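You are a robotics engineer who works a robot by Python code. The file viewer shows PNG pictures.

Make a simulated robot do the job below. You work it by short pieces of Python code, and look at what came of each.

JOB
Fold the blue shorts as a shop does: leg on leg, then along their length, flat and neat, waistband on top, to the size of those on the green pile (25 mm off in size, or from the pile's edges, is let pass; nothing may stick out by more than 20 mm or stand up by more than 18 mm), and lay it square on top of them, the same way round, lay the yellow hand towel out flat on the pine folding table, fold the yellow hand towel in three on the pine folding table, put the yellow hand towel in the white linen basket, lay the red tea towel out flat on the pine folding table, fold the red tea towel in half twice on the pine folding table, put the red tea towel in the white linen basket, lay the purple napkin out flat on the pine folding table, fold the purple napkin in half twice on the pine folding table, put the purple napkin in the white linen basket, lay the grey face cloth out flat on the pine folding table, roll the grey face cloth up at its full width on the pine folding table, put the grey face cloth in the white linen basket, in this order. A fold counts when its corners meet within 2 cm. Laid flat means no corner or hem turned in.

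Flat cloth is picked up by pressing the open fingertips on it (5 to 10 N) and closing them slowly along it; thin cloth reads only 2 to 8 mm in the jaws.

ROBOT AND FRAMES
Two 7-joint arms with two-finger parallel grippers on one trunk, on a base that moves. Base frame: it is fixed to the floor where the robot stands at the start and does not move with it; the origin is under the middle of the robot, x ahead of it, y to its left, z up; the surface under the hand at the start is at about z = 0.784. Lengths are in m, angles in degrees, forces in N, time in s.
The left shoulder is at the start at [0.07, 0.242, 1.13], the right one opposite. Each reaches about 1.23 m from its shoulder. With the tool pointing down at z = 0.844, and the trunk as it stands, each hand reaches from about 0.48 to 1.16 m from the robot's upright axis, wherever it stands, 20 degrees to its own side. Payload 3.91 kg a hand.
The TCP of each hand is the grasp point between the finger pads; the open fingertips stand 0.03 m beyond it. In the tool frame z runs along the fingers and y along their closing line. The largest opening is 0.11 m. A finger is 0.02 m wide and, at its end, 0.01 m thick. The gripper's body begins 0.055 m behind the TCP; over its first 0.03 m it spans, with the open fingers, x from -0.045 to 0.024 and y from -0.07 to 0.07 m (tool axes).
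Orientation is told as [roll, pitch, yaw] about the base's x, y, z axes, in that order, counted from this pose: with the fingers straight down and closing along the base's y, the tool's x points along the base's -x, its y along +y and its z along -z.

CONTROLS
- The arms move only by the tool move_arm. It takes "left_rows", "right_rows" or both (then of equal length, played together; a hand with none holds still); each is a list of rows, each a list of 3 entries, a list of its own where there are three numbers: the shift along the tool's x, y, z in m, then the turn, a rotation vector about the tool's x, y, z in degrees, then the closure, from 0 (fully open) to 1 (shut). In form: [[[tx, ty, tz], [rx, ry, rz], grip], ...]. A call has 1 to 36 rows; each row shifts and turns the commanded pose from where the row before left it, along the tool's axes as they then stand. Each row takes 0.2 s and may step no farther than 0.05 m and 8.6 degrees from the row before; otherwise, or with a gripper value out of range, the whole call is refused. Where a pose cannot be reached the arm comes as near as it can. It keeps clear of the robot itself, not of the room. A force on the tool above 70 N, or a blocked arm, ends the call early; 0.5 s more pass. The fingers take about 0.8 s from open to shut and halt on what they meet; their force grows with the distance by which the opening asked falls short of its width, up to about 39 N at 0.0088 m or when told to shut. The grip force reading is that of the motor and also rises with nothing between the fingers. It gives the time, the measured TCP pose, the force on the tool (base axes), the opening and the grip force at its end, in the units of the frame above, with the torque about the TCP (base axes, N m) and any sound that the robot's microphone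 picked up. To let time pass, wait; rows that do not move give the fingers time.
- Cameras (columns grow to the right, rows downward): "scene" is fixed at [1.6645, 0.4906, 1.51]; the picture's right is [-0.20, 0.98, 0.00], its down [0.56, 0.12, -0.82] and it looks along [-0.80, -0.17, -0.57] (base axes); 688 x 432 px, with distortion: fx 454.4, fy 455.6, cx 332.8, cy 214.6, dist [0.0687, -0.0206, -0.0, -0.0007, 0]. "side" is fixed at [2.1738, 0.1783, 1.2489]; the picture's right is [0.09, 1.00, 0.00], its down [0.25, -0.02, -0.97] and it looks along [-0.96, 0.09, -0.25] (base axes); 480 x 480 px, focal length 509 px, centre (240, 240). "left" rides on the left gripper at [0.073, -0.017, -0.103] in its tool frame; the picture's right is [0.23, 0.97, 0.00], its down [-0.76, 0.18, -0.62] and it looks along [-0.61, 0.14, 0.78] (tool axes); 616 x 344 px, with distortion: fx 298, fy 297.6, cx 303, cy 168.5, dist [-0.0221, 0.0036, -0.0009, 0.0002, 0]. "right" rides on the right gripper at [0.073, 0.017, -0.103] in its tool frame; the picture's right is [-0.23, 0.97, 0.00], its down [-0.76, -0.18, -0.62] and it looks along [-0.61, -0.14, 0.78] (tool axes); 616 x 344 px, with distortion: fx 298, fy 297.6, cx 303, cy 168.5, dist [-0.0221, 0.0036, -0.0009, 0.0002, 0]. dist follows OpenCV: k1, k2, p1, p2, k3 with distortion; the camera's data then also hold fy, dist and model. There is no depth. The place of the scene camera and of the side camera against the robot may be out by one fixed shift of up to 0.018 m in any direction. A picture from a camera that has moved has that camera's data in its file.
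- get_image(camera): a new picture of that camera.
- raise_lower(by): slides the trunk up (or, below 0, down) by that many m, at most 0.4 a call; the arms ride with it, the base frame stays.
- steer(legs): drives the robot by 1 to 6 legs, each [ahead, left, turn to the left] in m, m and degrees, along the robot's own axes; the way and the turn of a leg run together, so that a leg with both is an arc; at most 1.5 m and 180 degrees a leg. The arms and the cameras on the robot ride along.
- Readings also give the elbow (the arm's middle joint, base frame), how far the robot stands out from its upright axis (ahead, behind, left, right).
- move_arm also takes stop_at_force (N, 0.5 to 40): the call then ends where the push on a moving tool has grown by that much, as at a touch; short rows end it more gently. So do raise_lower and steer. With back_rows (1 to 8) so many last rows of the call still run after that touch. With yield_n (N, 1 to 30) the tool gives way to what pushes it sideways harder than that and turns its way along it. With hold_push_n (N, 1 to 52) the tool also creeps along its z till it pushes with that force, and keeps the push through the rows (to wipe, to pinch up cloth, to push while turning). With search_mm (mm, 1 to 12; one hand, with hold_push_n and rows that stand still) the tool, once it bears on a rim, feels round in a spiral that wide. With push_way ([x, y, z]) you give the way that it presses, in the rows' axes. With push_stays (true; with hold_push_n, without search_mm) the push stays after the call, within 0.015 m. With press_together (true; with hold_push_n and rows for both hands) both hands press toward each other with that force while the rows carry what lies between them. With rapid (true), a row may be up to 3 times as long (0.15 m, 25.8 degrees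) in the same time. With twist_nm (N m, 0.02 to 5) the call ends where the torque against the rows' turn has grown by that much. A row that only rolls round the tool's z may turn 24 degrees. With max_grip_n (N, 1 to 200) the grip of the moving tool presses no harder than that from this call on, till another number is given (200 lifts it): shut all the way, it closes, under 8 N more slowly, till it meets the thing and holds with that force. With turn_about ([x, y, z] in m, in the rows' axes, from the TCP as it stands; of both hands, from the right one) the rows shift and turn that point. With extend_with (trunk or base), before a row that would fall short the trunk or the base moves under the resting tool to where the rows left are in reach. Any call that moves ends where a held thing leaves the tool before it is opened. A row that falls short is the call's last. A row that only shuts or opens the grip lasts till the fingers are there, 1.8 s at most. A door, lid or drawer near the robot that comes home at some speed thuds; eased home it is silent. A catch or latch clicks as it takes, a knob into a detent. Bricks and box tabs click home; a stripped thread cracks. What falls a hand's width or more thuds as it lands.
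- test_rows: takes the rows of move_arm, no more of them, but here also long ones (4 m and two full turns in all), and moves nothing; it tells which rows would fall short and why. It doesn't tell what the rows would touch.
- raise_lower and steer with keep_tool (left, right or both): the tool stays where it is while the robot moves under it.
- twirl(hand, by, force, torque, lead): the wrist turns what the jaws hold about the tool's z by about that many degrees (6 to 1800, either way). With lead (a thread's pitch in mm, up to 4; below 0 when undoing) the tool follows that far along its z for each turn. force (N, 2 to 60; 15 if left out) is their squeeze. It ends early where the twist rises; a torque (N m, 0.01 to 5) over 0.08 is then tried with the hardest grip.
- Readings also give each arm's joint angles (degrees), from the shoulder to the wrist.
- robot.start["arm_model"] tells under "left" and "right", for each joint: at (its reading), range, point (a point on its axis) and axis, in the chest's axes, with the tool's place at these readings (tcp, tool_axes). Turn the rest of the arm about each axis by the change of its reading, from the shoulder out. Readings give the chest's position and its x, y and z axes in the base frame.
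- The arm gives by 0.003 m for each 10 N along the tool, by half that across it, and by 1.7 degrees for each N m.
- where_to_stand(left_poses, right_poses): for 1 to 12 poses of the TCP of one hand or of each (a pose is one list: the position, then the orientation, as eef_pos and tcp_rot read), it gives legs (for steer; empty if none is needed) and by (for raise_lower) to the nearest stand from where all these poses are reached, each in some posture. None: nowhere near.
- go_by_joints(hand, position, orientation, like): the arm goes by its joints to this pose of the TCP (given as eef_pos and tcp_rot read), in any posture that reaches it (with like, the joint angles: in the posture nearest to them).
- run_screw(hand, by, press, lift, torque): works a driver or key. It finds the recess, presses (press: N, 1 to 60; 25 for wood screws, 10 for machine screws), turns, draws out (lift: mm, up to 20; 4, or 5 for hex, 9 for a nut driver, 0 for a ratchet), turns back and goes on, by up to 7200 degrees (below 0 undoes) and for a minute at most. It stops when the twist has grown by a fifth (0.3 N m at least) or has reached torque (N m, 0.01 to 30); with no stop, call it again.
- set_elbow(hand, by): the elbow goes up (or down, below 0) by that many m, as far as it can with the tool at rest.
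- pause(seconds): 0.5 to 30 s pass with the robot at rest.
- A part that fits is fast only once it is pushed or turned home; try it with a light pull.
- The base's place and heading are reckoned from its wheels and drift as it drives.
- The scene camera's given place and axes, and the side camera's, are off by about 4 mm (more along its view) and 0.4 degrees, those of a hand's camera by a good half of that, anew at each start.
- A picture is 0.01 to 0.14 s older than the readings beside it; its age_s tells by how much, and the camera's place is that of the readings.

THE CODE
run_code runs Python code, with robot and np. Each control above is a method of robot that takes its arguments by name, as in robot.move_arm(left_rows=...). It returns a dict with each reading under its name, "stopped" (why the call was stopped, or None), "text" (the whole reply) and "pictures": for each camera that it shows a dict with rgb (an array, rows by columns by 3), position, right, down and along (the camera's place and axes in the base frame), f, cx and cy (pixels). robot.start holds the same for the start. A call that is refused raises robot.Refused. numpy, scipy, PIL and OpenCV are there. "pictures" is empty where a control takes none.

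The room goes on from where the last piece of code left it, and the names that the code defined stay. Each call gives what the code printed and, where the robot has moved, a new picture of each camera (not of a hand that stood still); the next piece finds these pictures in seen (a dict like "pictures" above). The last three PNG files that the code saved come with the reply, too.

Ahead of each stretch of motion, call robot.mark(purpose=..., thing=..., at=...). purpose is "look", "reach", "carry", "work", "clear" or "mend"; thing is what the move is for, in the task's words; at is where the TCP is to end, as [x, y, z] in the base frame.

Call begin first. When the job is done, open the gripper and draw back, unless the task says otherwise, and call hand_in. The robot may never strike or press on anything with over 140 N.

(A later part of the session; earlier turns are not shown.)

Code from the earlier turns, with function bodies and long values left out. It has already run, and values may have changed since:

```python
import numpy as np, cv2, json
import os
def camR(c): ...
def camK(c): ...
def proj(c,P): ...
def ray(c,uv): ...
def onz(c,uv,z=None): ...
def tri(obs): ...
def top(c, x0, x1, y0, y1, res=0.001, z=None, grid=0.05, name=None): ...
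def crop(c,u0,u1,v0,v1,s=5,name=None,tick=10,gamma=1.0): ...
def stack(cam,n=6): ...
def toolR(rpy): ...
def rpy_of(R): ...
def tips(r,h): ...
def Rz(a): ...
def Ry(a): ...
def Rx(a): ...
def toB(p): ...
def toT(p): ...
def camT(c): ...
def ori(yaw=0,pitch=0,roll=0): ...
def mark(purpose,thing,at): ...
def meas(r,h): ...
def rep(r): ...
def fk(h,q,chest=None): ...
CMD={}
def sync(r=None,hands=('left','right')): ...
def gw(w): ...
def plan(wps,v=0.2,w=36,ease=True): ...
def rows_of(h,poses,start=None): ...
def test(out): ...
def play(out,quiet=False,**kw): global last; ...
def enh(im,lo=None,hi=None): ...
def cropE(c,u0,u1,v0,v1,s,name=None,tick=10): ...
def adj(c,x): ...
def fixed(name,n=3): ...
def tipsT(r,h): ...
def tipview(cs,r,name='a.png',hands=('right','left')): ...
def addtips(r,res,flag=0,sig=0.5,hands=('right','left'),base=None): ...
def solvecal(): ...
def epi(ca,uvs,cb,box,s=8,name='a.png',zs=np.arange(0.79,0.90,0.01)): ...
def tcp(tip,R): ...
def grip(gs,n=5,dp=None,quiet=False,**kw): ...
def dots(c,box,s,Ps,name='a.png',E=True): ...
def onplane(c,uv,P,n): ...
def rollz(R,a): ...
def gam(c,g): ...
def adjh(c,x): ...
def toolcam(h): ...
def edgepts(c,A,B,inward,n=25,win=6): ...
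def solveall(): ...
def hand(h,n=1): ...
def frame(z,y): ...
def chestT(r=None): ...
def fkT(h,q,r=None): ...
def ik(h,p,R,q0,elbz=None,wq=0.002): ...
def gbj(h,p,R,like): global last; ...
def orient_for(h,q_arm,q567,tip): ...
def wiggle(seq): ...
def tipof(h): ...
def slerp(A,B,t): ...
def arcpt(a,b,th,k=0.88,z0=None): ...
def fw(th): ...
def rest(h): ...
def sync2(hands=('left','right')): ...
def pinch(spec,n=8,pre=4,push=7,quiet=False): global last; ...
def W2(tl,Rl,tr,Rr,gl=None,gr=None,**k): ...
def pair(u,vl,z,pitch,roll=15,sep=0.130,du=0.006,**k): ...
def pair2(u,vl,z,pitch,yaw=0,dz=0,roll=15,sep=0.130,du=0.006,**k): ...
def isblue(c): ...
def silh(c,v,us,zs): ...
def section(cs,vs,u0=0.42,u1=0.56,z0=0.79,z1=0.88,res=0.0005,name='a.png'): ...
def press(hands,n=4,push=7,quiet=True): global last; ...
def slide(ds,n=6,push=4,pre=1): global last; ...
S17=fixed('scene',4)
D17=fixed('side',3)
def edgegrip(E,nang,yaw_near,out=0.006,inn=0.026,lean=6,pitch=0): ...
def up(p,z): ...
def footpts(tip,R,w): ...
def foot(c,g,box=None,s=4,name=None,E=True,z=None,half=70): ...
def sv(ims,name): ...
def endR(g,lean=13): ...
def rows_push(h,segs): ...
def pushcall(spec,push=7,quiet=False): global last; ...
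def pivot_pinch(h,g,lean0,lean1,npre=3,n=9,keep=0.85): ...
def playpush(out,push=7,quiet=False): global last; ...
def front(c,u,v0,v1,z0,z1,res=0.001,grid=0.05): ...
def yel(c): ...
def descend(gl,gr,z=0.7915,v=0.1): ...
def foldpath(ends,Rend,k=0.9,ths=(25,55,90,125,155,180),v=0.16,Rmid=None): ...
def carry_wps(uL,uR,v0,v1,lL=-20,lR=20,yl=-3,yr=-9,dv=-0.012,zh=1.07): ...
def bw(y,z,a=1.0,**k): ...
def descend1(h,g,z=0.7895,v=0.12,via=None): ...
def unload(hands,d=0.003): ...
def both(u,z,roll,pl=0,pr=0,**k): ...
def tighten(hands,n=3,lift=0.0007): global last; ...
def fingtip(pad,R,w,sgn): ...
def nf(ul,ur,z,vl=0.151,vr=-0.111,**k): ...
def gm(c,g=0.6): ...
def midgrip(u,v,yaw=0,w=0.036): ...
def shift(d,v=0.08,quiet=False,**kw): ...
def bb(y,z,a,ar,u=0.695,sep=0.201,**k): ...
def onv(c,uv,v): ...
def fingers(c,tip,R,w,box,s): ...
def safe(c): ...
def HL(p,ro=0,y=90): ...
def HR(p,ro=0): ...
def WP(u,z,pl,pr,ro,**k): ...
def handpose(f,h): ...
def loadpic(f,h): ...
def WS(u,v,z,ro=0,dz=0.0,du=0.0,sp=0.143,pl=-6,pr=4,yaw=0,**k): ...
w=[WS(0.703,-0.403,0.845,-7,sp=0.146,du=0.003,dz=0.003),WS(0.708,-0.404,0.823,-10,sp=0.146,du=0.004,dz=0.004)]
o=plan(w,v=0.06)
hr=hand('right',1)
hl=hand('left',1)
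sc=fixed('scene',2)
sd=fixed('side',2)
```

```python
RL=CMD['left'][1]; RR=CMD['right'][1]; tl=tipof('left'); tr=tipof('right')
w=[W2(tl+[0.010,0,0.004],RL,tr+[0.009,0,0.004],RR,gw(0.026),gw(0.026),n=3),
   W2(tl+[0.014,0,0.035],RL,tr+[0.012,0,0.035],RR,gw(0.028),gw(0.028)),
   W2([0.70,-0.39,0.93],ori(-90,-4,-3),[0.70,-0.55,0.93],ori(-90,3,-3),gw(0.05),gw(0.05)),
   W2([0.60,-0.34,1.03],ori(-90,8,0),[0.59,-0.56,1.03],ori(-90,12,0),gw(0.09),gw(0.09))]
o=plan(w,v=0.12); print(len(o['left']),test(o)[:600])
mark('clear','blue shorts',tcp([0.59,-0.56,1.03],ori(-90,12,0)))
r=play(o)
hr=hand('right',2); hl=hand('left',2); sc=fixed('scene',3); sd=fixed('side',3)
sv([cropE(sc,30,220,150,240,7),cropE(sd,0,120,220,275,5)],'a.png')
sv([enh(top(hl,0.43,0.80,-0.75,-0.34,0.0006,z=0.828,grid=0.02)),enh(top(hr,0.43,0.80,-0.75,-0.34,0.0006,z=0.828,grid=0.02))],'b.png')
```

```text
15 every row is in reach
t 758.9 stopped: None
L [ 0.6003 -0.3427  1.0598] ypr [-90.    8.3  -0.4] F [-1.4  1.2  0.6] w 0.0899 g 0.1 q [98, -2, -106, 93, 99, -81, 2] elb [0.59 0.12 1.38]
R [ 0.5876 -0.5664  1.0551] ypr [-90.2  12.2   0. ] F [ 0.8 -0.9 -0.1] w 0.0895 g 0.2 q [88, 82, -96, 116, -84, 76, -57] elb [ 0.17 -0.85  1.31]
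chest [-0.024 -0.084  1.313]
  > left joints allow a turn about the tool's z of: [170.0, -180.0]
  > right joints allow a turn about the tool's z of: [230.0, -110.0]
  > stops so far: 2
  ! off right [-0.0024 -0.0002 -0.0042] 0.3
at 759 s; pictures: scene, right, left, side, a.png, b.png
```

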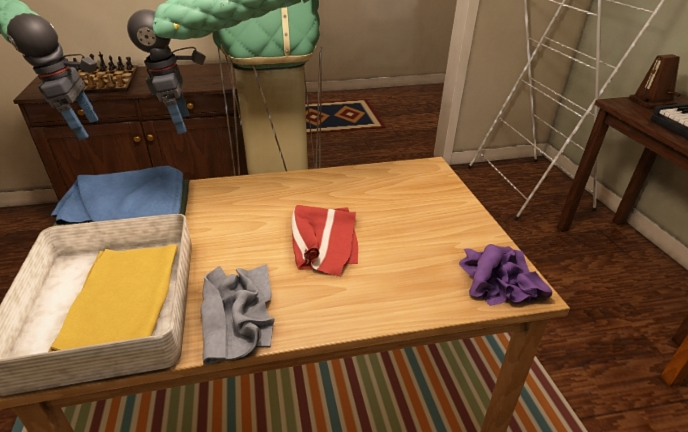

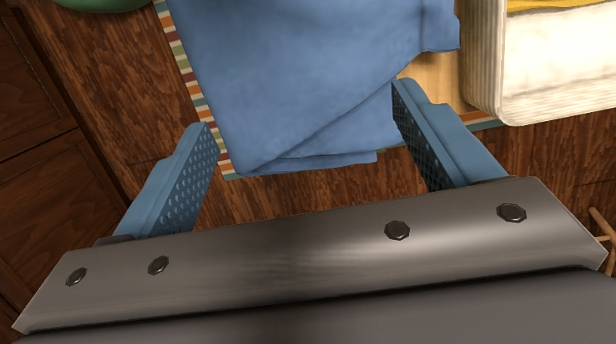

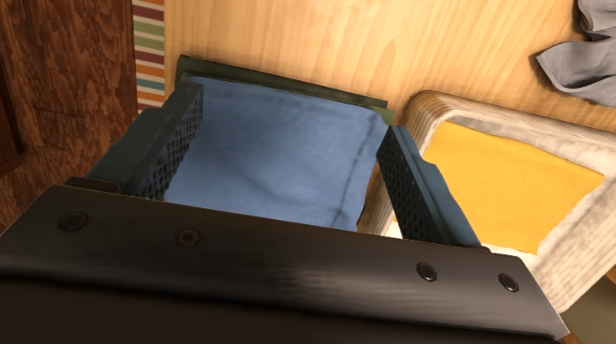

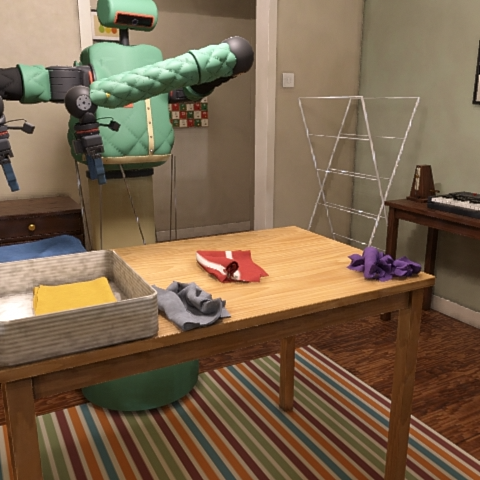

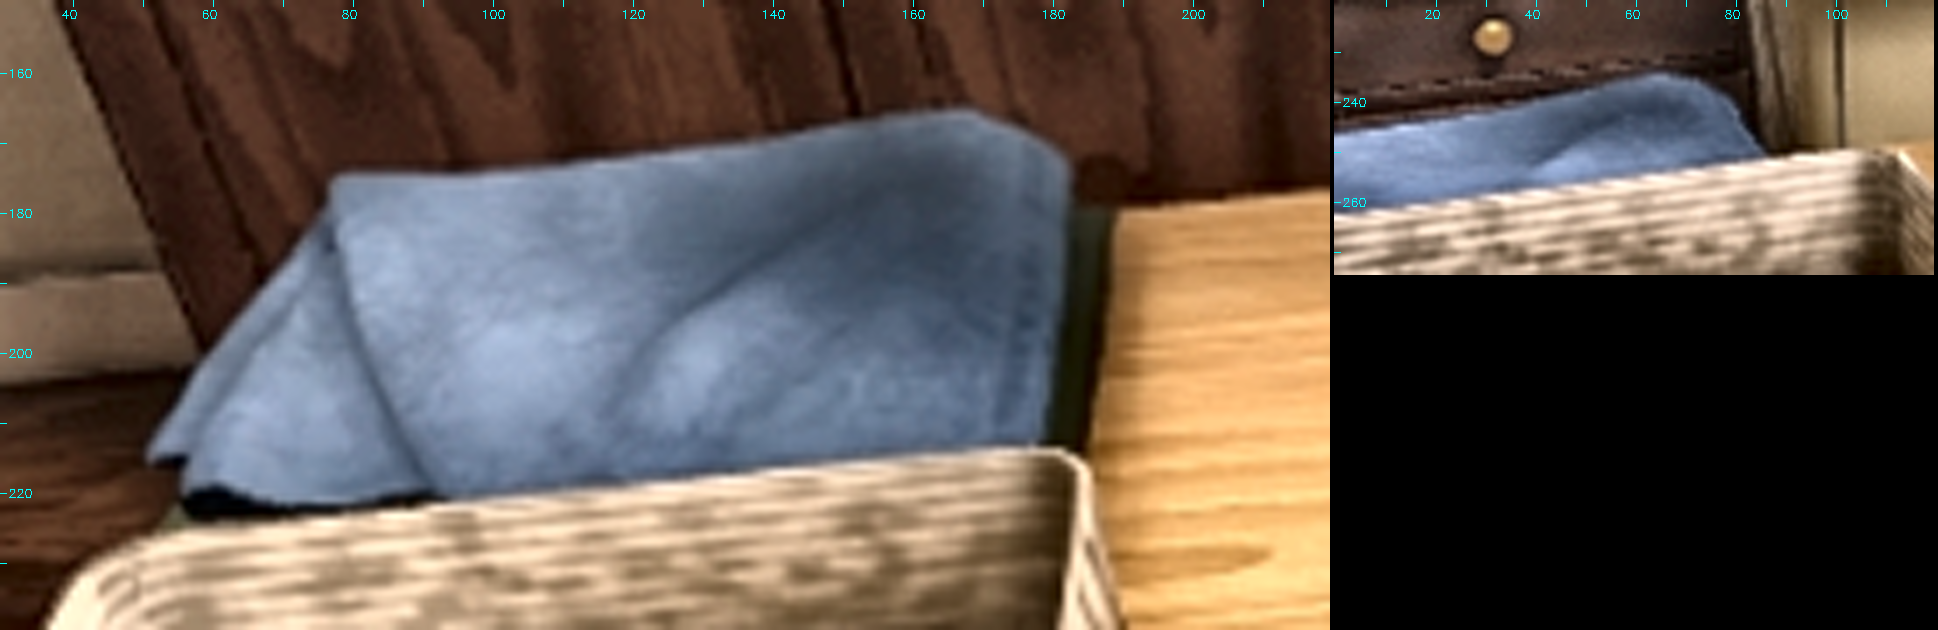

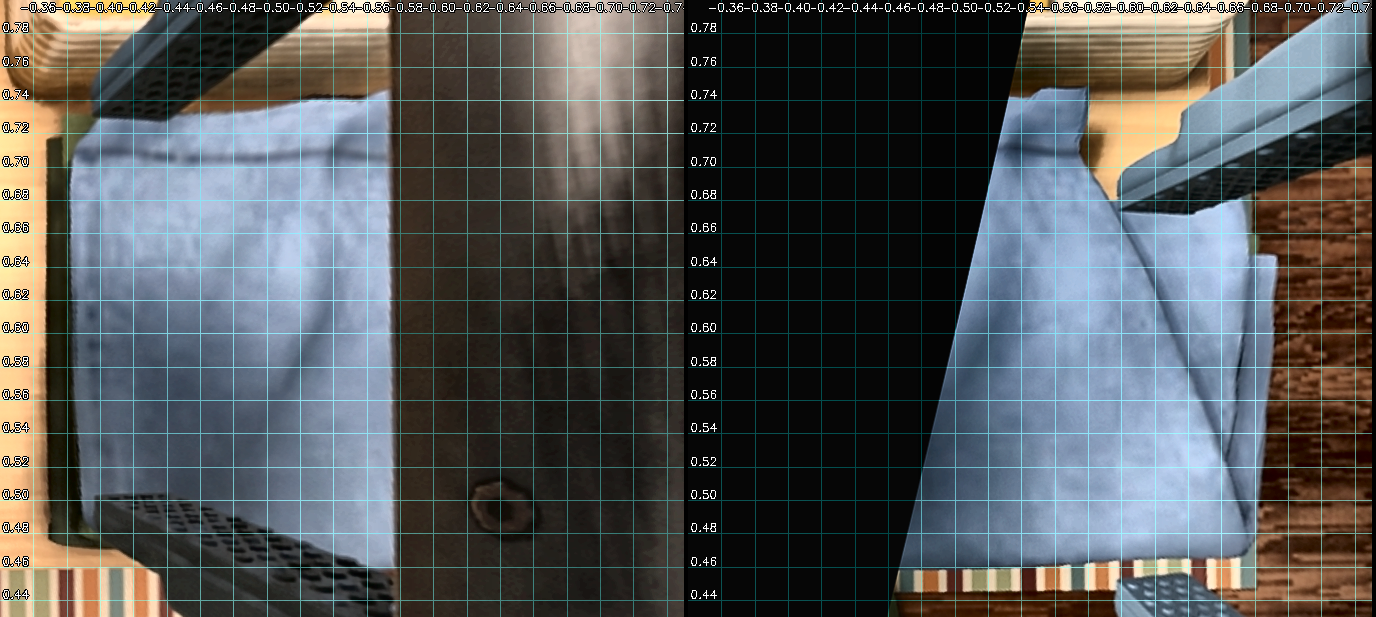

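```python
for nm,obs in dict(hump=[(sc,(166,165.3)),(sd,(65,234))],corner=[(sc,(77,174.5)),(hr,(237,173))],wc=[(hl,(358,226)),(hr,(460,47))]).items():
    P,e=tri([(c,np.array(uv,float)) for c,uv in obs]); print(nm,P.round(3),e)
def sil(c,uv,u):
    d=ray(c,[np.array(uv,float)])[0]; t=(u-c['position'][0])/d[0]; return (c['position']+t*d).round(3)
for uv in ((166,165.3),(140,169),(120,171.5),(100,174),(80,174.5)): print('sc',uv,sil(sc,uv,0.485),sil(sc,uv,0.50))
for uv in ((65,234),(45,238),(30,241),(10,244.5)): print('sd',uv,sil(sd,uv,0.485),sil(sd,uv,0.50))
sv([cropE(S17,30,220,150,240,7),cropE(D17,0,120,220,275,5)],'a.png')
```

```text
hump [ 0.484 -0.428  0.858] [[0.1, 0.1], [-0.1, -0.1]]
corner [ 0.475 -0.667  0.846] [[0.7, 0.1], [0.5, 1.2]]
wc [ 0.758 -0.583  0.802] [[0.4, 0.1], [-0.7, 0.2]]
sc (166, 165.3) [ 0.485 -0.427  0.859] [ 0.5   -0.424  0.867]
sc (140, 169) [ 0.485 -0.499  0.854] [ 0.5   -0.495  0.862]
sc (120, 171.5) [ 0.485 -0.553  0.851] [ 0.5   -0.548  0.859]
sc (100, 174) [ 0.485 -0.606  0.848] [ 0.5   -0.601  0.856]
sc (80, 174.5) [ 0.485 -0.657  0.851] [ 0.5   -0.651  0.859]
sd (65, 234) [ 0.485 -0.427  0.858] [ 0.5   -0.429  0.862]
sd (45, 238) [ 0.485 -0.486  0.853] [ 0.5   -0.487  0.856]
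sd (30, 241) [ 0.485 -0.529  0.848] [ 0.5   -0.53   0.852]
sd (10, 244.5) [ 0.485 -0.584  0.844] [ 0.5   -0.584  0.848]
at 759 s; pictures: a.png
```

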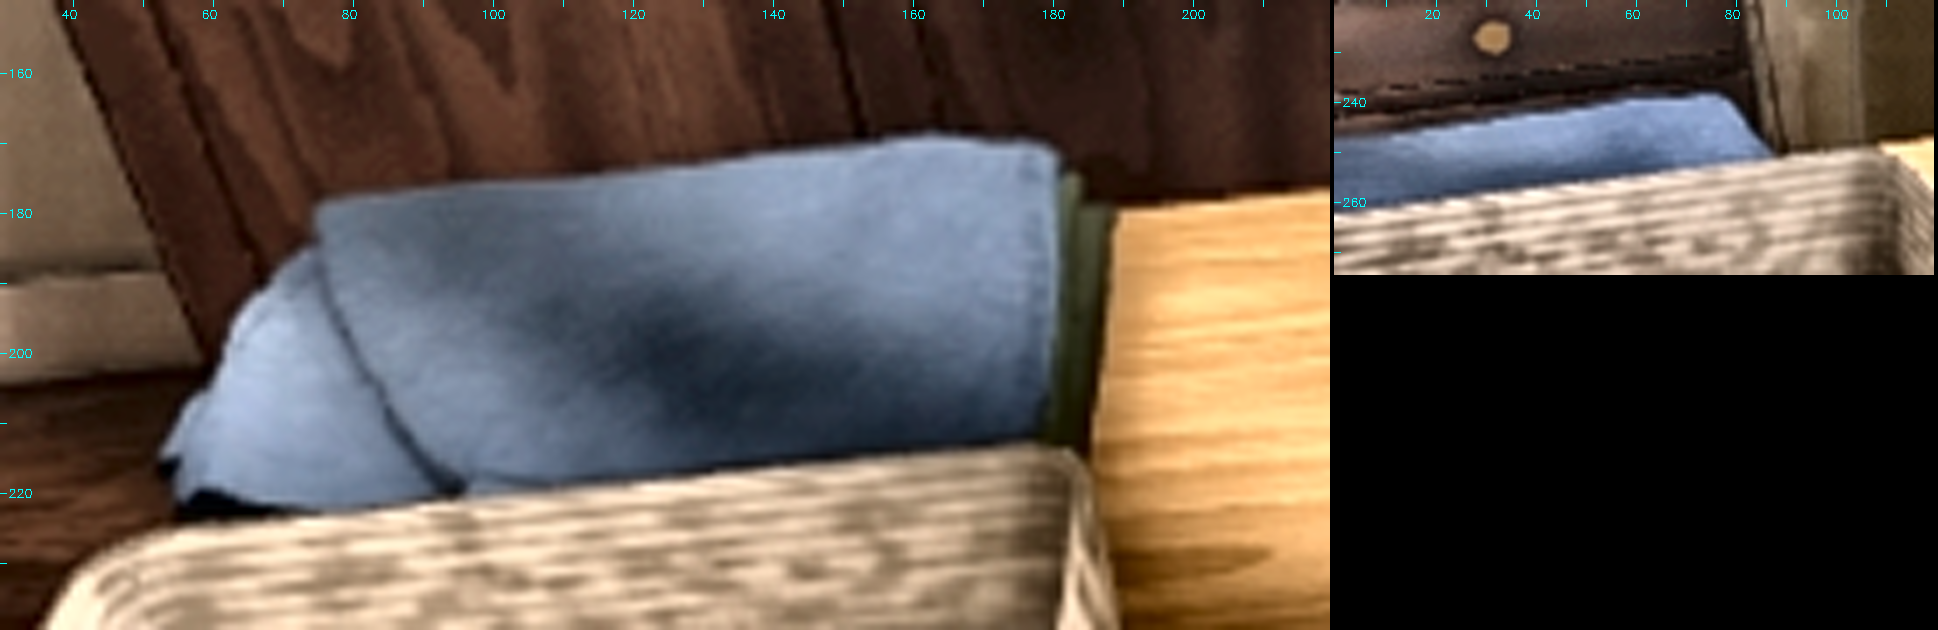

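```python
RL=ori(-10,0,0); RR=ori(-10,0,0)
w=[W2([0.52,-0.40,0.94],ori(-40,3,0),[0.52,-0.58,0.94],ori(-40,5,0),gw(0.05),gw(0.05)),W2([0.486,-0.428,0.865],RL,[0.484,-0.59,0.865],RR,gw(0.028),gw(0.028)),W2([0.486,-0.428,0.834],RL,[0.484,-0.59,0.836],RR,v=0.06)]
o=plan(w,v=0.14,w=40); print(len(o['left']),test(o)[:600])
sav=dict((h,list(CMD[h])) for h in CMD)
o2=plan(w+[W2([0.486,-0.49,0.83],RL,[0.484,-0.645,0.83],RR)],v=0.14,w=40); print(test(o2)[:600])
mark('work','blue shorts',tcp([0.486,-0.428,0.83],RL))
r=play(o)
press(['left','right'],n=5,push=16)
```

```text
14 every row is in reach
every row is in reach
t 762.9 stopped: None
L [ 0.4856 -0.4265  0.8621] ypr [-10.1   0.1   0.2] F [-0.5 -0.8  1.8] w 0.0276 g 0.1 q [88, -12, -117, 92, 87, -63, 95] elb [0.57 0.02 1.27]
R [ 0.4825 -0.5897  0.8619] ypr [-10.    0.1   0.3] F [-0.   0.2  0.5] w 0.0283 g 0.1 q [75, 85, -107, 122, -109, 64, -128] elb [ 0.14 -0.86  1.28]
chest [-0.025 -0.086  1.313]
  > left joints allow a turn about the tool's z of: [260.0, -100.0]
  > right joints allow a turn about the tool's z of: [300.0, -40.0]
  > stops so far: 2
  ! off right [-0.0015  0.0003 -0.0041] 0.3
[('left', array([ 0.4854, -0.4276,  0.8232]), array([-0.6,  0.4, 10.8])), ('right', array([ 0.4839, -0.589 ,  0.8212]), array([-1.8, -1.9, 16.7]))]
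at 764 s; pictures: scene, right, left, side
```

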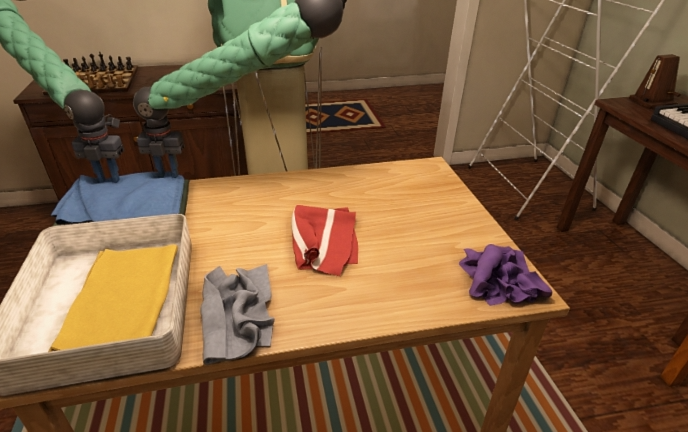

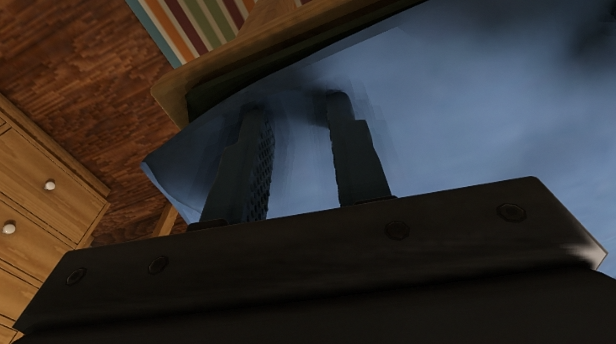

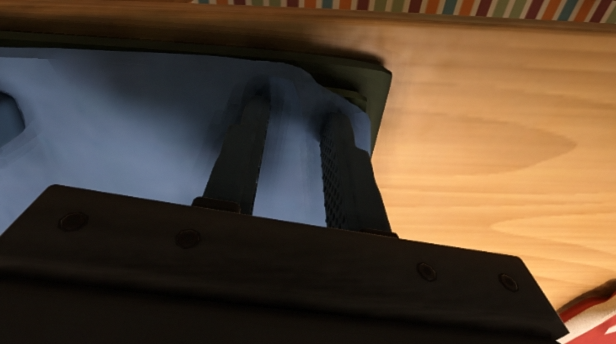

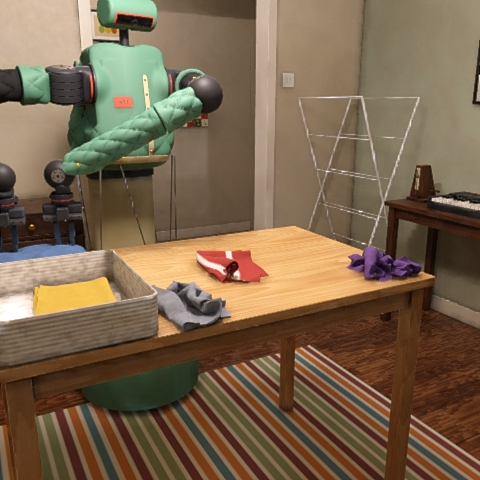

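```python
w=[W2([0.486,-0.435,0.858],RL,[0.484,-0.597,0.860],RR),W2([0.484,-0.478,0.858],RL,[0.484,-0.636,0.860],RR),W2([0.483,-0.485,0.827],RL,[0.484,-0.640,0.830],RR,v=0.07)]
o=plan(w,v=0.1); r=play(o,quiet=True)
press(['left','right'],n=4,push=15)
w=[W2([0.483,-0.485,0.87],RL,[0.484,-0.640,0.875],RR),W2([0.50,-0.40,0.96],ori(-25,0,0),[0.49,-0.60,0.98],ori(-15,5,0),gw(0.06),gw(0.06))]
o=plan(w,v=0.14); mark('clear','blue shorts',tcp([0.49,-0.60,0.98],ori(-15,5,0))); r=play(o)
hr=hand('right',2); hl=hand('left',2); sc=fixed('scene',3); sd=fixed('side',3)
sv([cropE(sc,30,220,150,240,7),cropE(sd,0,120,220,275,5)],'a.png')
sv([enh(top(hl,0.43,0.80,-0.75,-0.34,0.0006,z=0.828,grid=0.02)),enh(top(hr,0.43,0.80,-0.75,-0.34,0.0006,z=0.828,grid=0.02))],'b.png')
```

```text
! off left [ 0.0012 -0.0016 -0.0033] 0.6
  ! off right [-0.0019  0.001  -0.003 ] 0.2
[('left', array([ 0.4835, -0.4852,  0.8239]), array([ 1.7,  3.1, 14.9])), ('right', array([ 0.4825, -0.6387,  0.8214]), array([-1.2, -0.8, 13. ]))]
t 770.2 stopped: None
L [ 0.5    -0.3977  0.9834] ypr [-25.1   0.2  -0.5] F [ 0.1 -0.5  0.1] w 0.06 g 0.1 q [92, -6, -107, 99, 90, -71, 79] elb [0.59 0.08 1.32]
R [ 0.4923 -0.6005  1.0051] ypr [-14.9   4.9  -0.1] F [0.1 0.9 0.5] w 0.0602 g 0.1 q [81, 89, -95, 124, -95, 82, -129] elb [ 0.11 -0.86  1.29]
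chest [-0.025 -0.084  1.311]
  > left joints allow a turn about the tool's z of: [250.0, -90.0]
  > right joints allow a turn about the tool's z of: [300.0, -40.0]
  > stops so far: 2
  ! off left [-0.      0.0023 -0.0066] 0.5
  ! off right [-0.0002  0.0002 -0.0048] 0.2
at 770 s; pictures: scene, right, left, side, a.png, b.png
```

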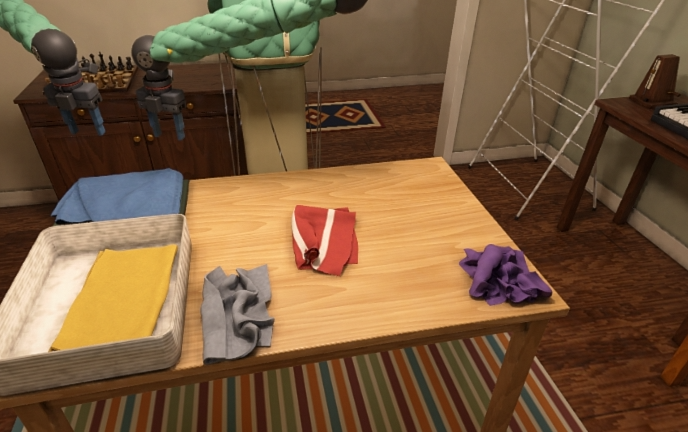

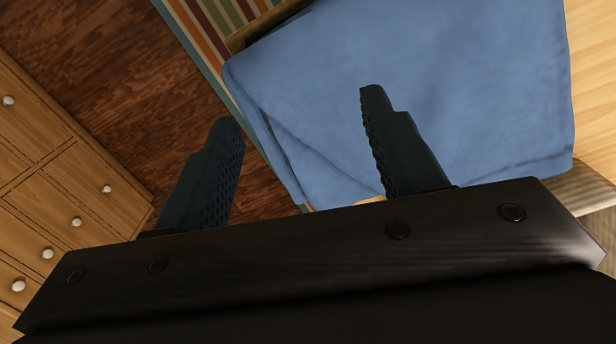

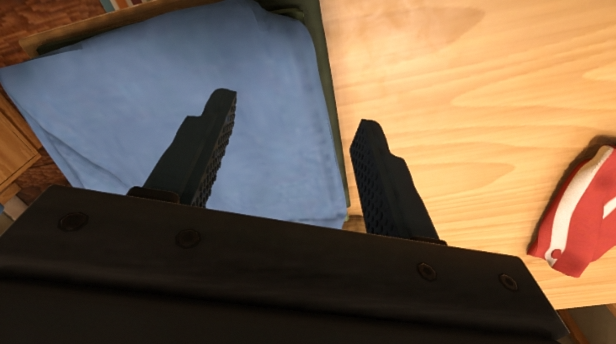

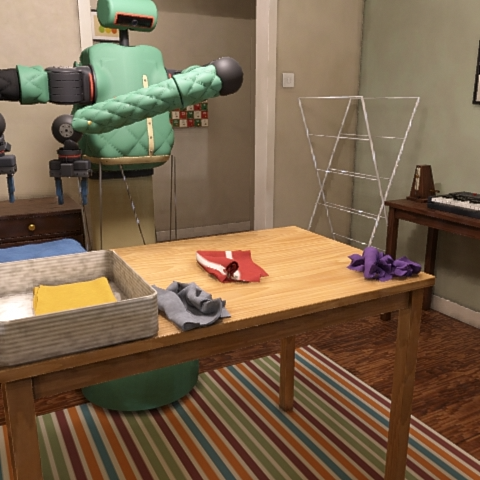

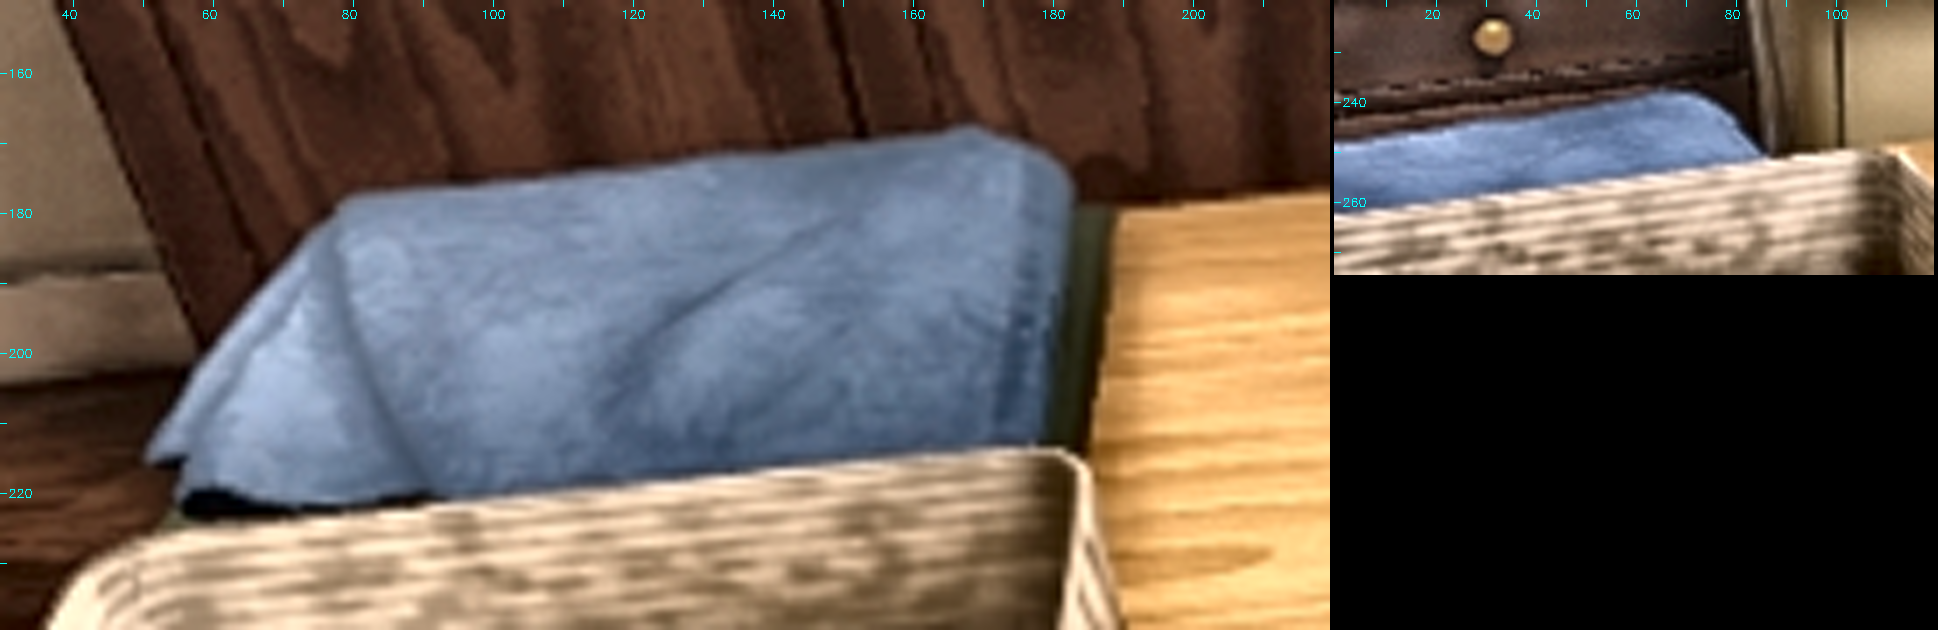

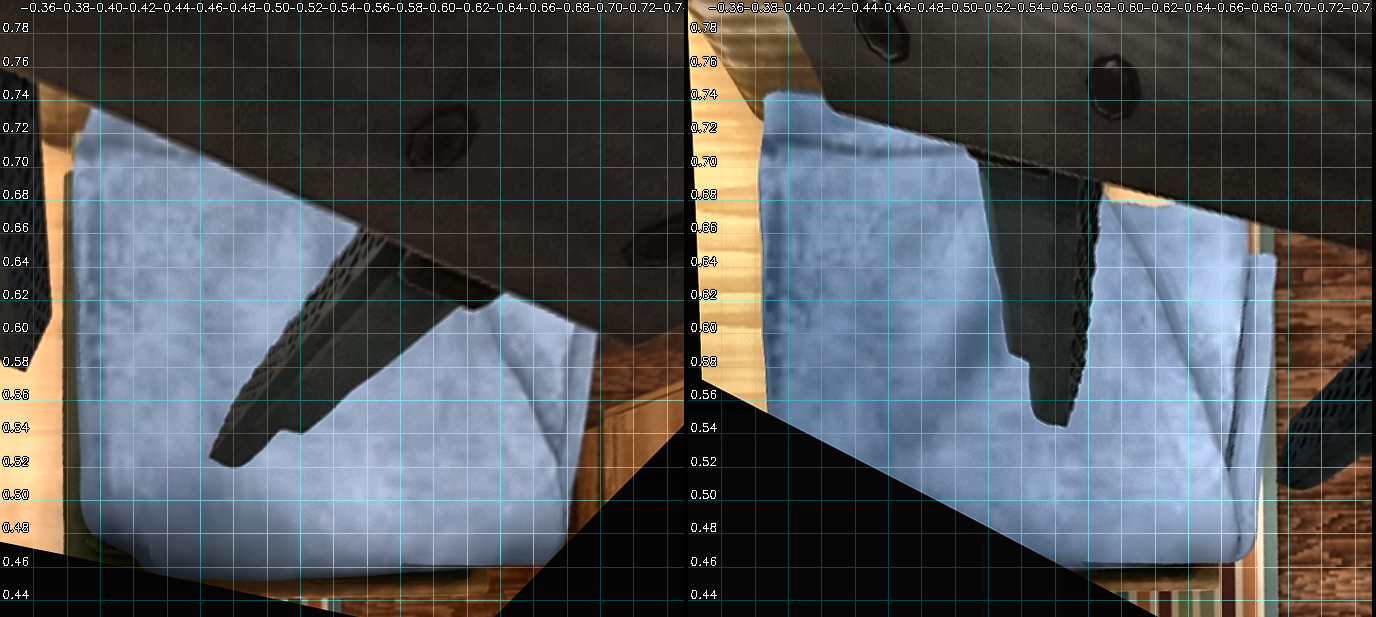

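```python
sc=fixed('scene',8); sd=fixed('side',8)
sv([crop(sc,280,370,195,285,11,gamma=0.8),crop(sd,185,280,235,295,8,gamma=0.8)],'a.png')
sv([top(sc,0.62,0.99,-0.14,0.13,0.0004,z=0.788,grid=0.02)],'b.png')
fs=sorted(os.listdir('pics'))
lf=sorted([f[:-5] for f in fs if f.endswith('_left.json')],key=lambda f:int(f.split('_')[0]))
cand=[f for f in lf[-60:] if np.linalg.norm(handpose(f+'.json','left')[0]-[0.81,-0.095,0.94])<0.02]; print(cand)
cand2=[f for f in lf[-60:] if np.linalg.norm(handpose(f+'.json','left')[0]-[0.80,-0.02,0.95])<0.02]; print(cand2)
Lr1=loadpic(cand[-1],'left'); Lr2=loadpic(cand2[-1],'left')
sv([crop(Lr1,100,440,50,240,3,gamma=0.8,tick=20),crop(Lr2,140,480,0,190,3,gamma=0.8,tick=20)],'c.png')
```

```text
['1443_left', '1444_left', '1450_left']
['1454_left', '1455_left', '1462_left', '1466_left', '1470_left']
at 770 s; pictures: a.png, b.png
```

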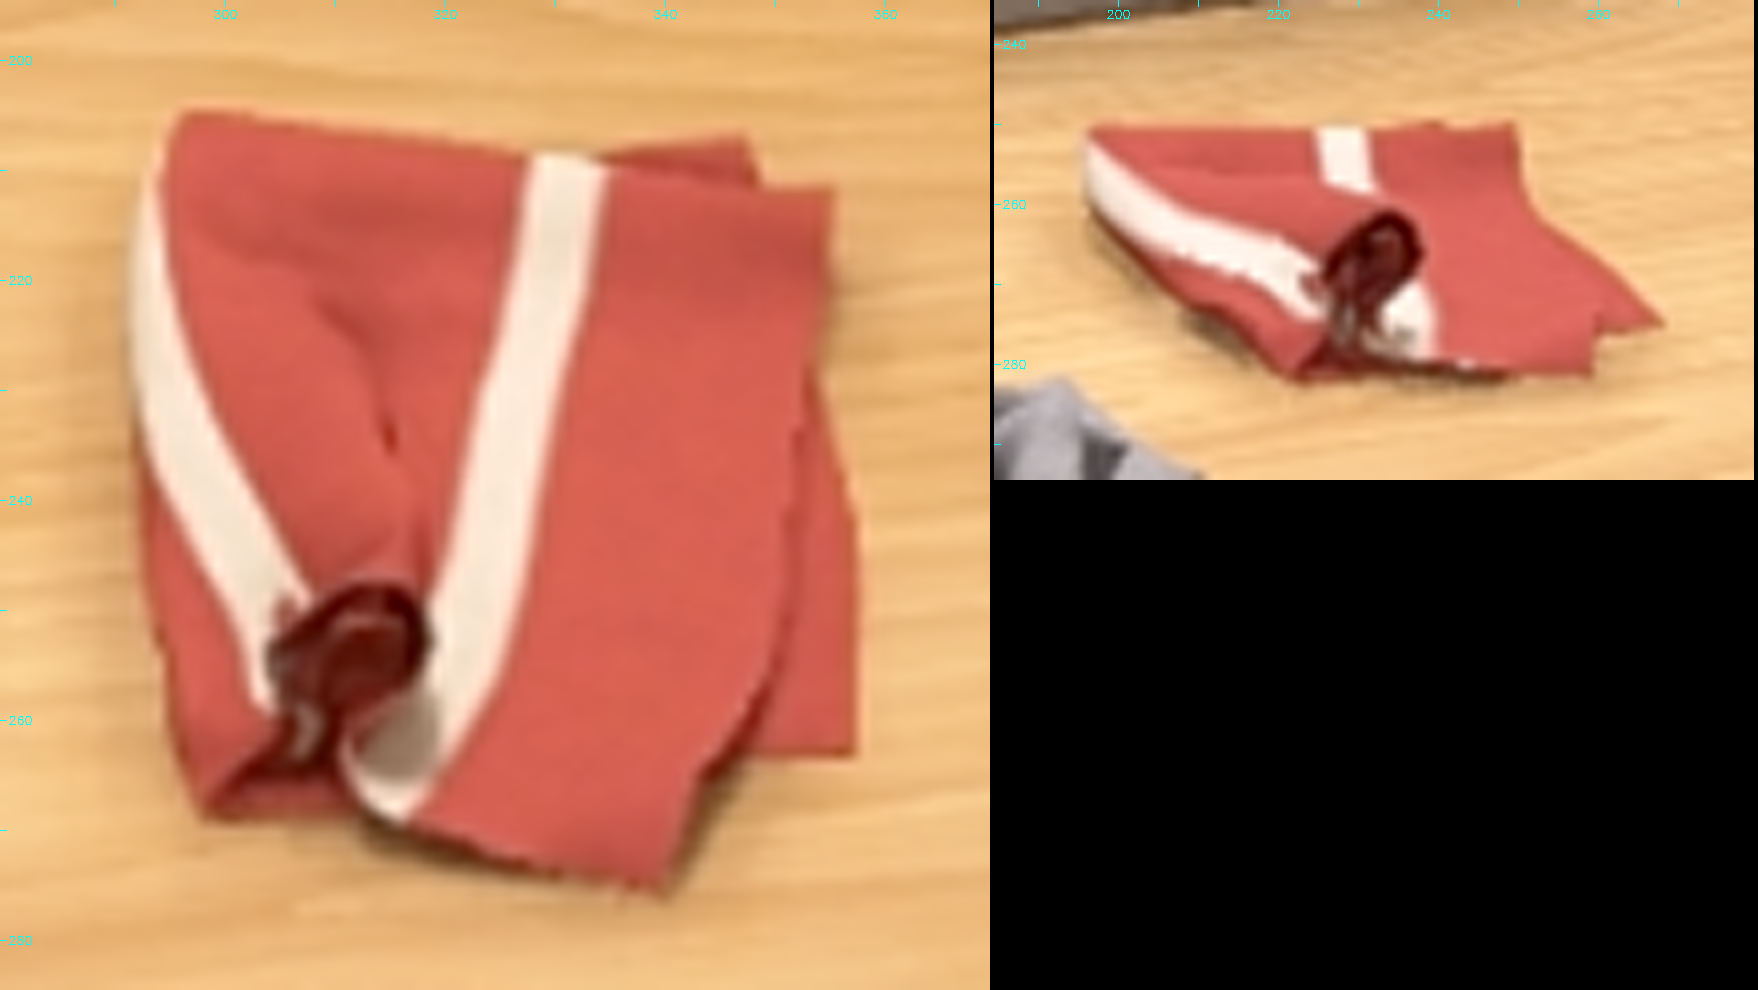

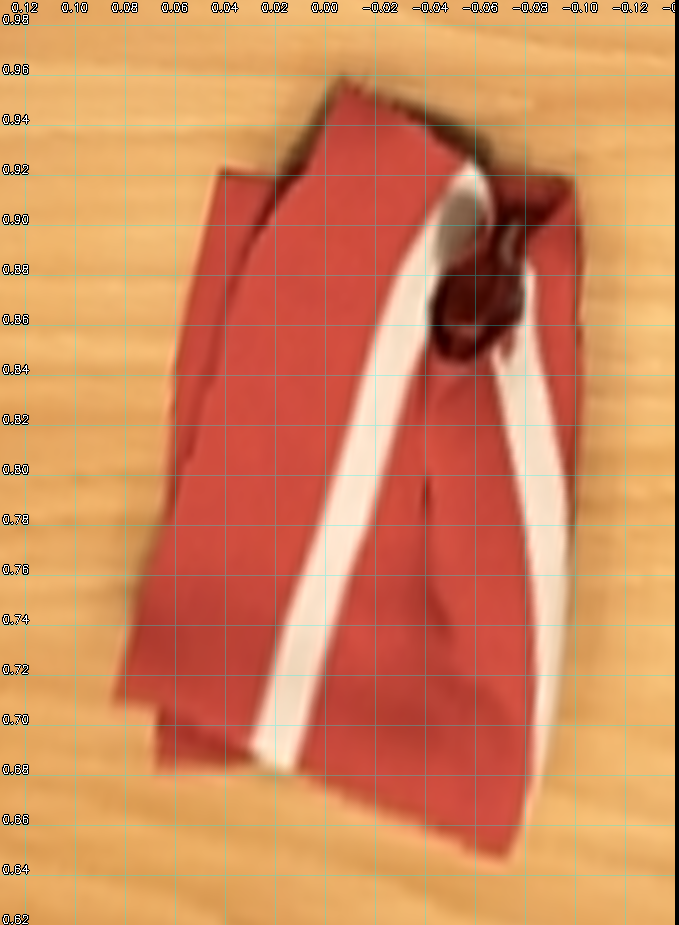

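```python
gL=edgegrip((0.722,0.081),73,0,out=0.004,inn=0.020,lean=0.5)
gR=edgegrip((0.940,0.004),62,0,out=0.004,inn=0.026,lean=0.5)
print(gL['yaw'],gR['yaw'])
w=[W2([0.58,-0.17,0.99],ori(-20,0,0),[0.68,-0.42,1.03],ori(-22,0,0),gw(0.04),gw(0.04)),
   W2([0.67,0.04,0.94],gL['R'],[0.87,-0.13,0.98],gR['R'],gw(0.04),gw(0.04)),
   W2(up(gL['tip']+[-0.025,0.005,0],0.865),gL['R'],up(gR['tip']+[-0.025,0.01,0],0.865),gR['R'],gw(0.04),gw(0.04))]
o=plan(w,v=0.22); print(len(o['left']),test(o)[:600])
mark('reach','red tea towel',tcp(up(gR['tip'],0.79),gR['R']))
r=play(o)
hr=hand('right',2); hl=hand('left',2)
sv([top(hl,0.64,0.80,-0.02,0.13,0.0002,z=0.789,grid=0.02),top(hr,0.84,1.00,-0.09,0.08,0.0002,z=0.789,grid=0.02)],'b.png')
```

```text
-17 -28
20 every row is in reach
t 775.3 stopped: None
L [0.699  0.0789 0.8841] ypr [-17.2   0.3  -0.8] F [ 0.1  0.1 -0.4] w 0.0398 g 0.1 q [91, 38, -118, 104, 84, -63, 50] elb [0.5  0.48 1.3 ]
R [0.9083 0.0044 0.8842] ypr [-27.7   0.   -0.7] F [ 1.4 -0.7 -0.7] w 0.0397 g 0.1 q [77, 8, -96, 57, -97, 78, -101] elb [ 0.58 -0.35  1.19]
chest [-0.02  -0.076  1.313]
  > left joints allow a turn about the tool's z of: [220.0, -120.0]
  > right joints allow a turn about the tool's z of: [270.0, -70.0]
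  > stops so far: 2
  ! off left [ 0.0042  0.0003 -0.0109] 0.5
  ! off right [-0.0017 -0.0001 -0.0108] 0.4
at 775 s; pictures: scene, right, left, side, b.png
```

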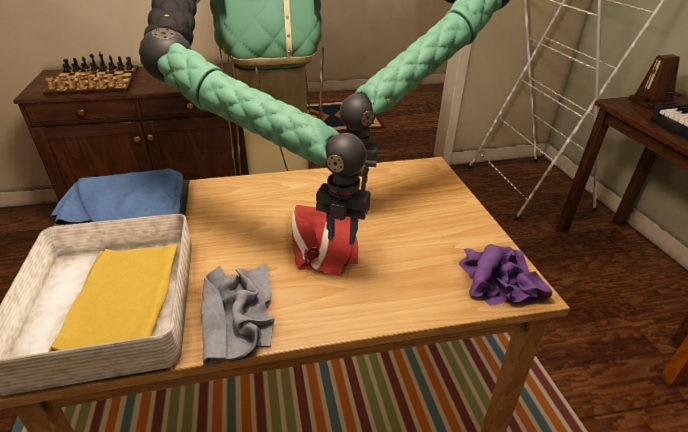

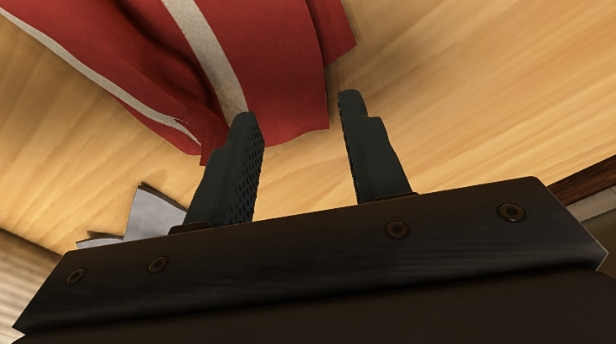

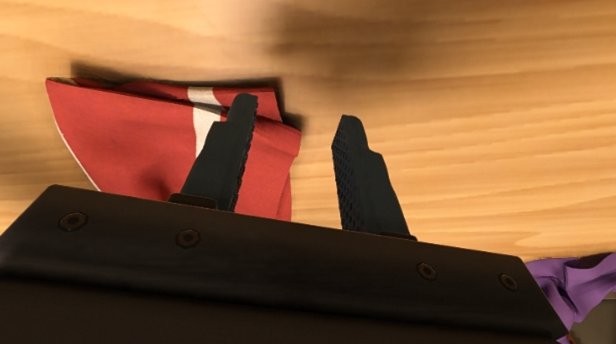

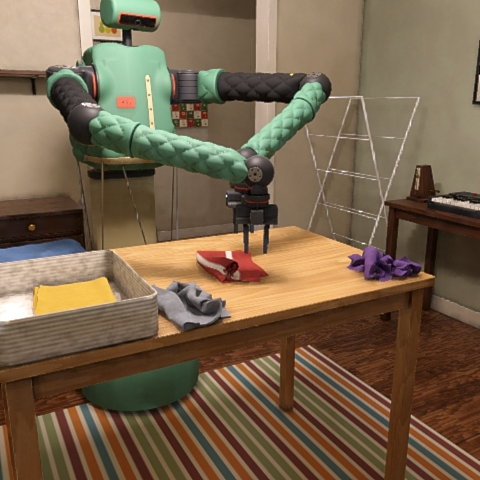

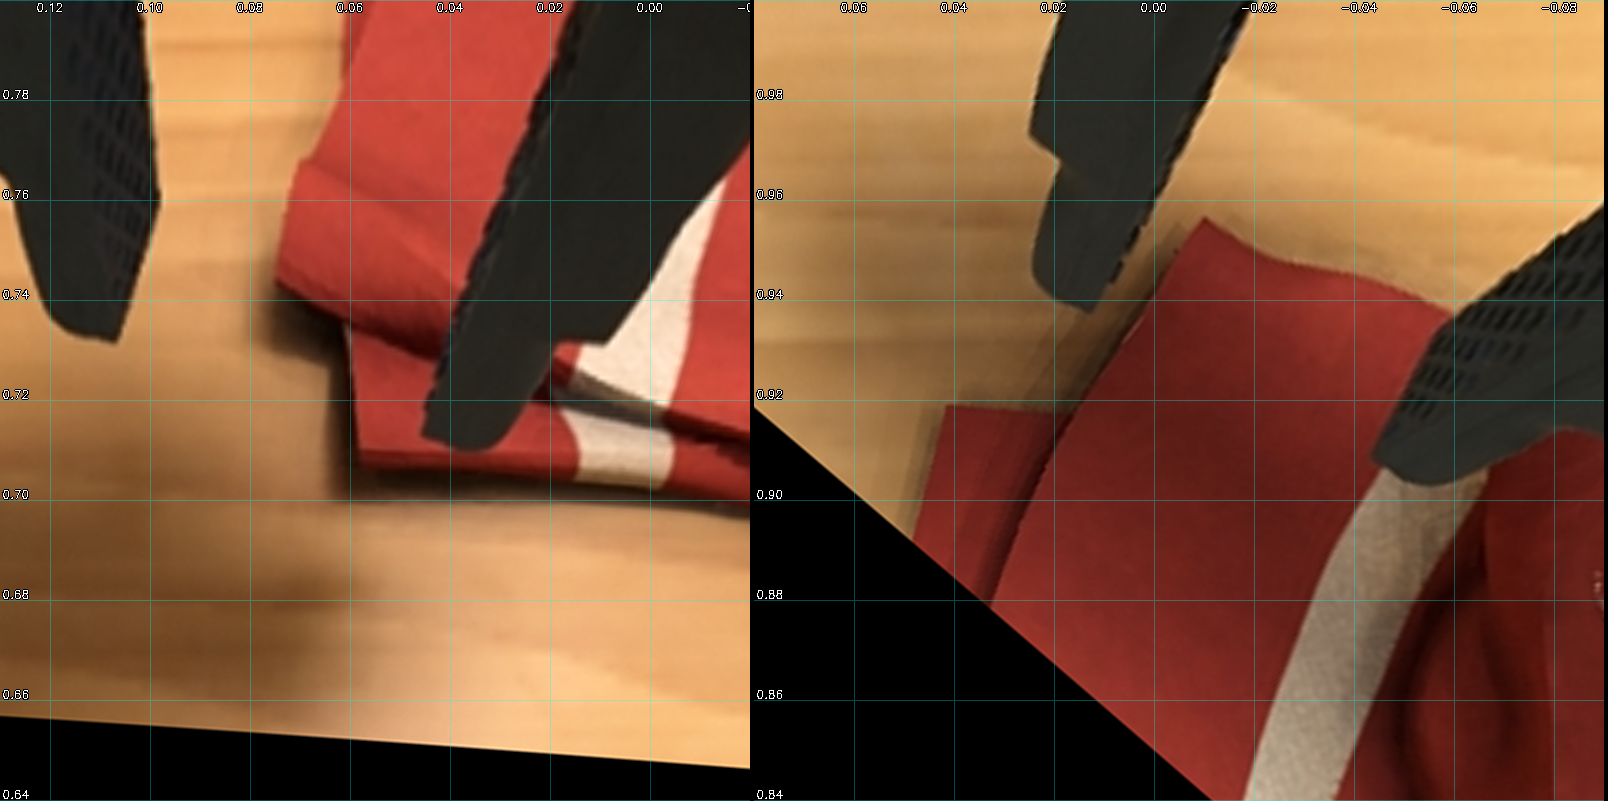

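```python
sync2(); print(tipof('left'),tipof('right'))
S40=sc; D40=sd
sv([cropE(hl,220,340,70,180,7,tick=10),cropE(hr,270,380,20,150,6,tick=10)],'a.png')
for nm,obs in dict(tn=[(sc,(355,211.5)),(hl,(301,131)),(sd,(249.5,250))],tn2=[(sc,(355,211.5)),(hl,(299,153))],bn=[(sc,(347,207)),(hl,(277,88))],tf=[(sc,(340,275)),(hr,(329,128)),(sd,(259,281))],bf=[(sc,(357,263)),(hr,(357,43)),(sd,(268,275))],fn=[(sc,(296,204.5)),(hl,(46,78)),(sd,(196.5,250.5))]).items():
    P,e=tri([(c,np.array(uv,float)) for c,uv in obs]); print(nm,P.round(3),e)
```

```text
[0.69776615 0.07764969 0.85602229] [0.90873155 0.00306173 0.85285924]
tn [0.735 0.078 0.806] [[0.0, 0.1], [2.8, 1.2], [-0.8, 0.1]]
tn2 [0.747 0.075 0.814] [[-0.2, 0.0], [0.8, 0.1]]
bn [0.703 0.063 0.801] [[-0.1, 0.0], [0.2, 0.0]]
tf [ 0.957 -0.008  0.789] [[-0.8, 0.3], [1.3, -1.3], [0.2, -0.4]]
bf [0.919 0.042 0.786] [[-0.3, 0.1], [-0.7, -0.3], [0.3, -0.1]]
fn [ 0.682 -0.077  0.812] [[-0.3, -0.0], [5.5, 0.5], [-0.5, -0.5]]
at 775 s; pictures: a.png
```

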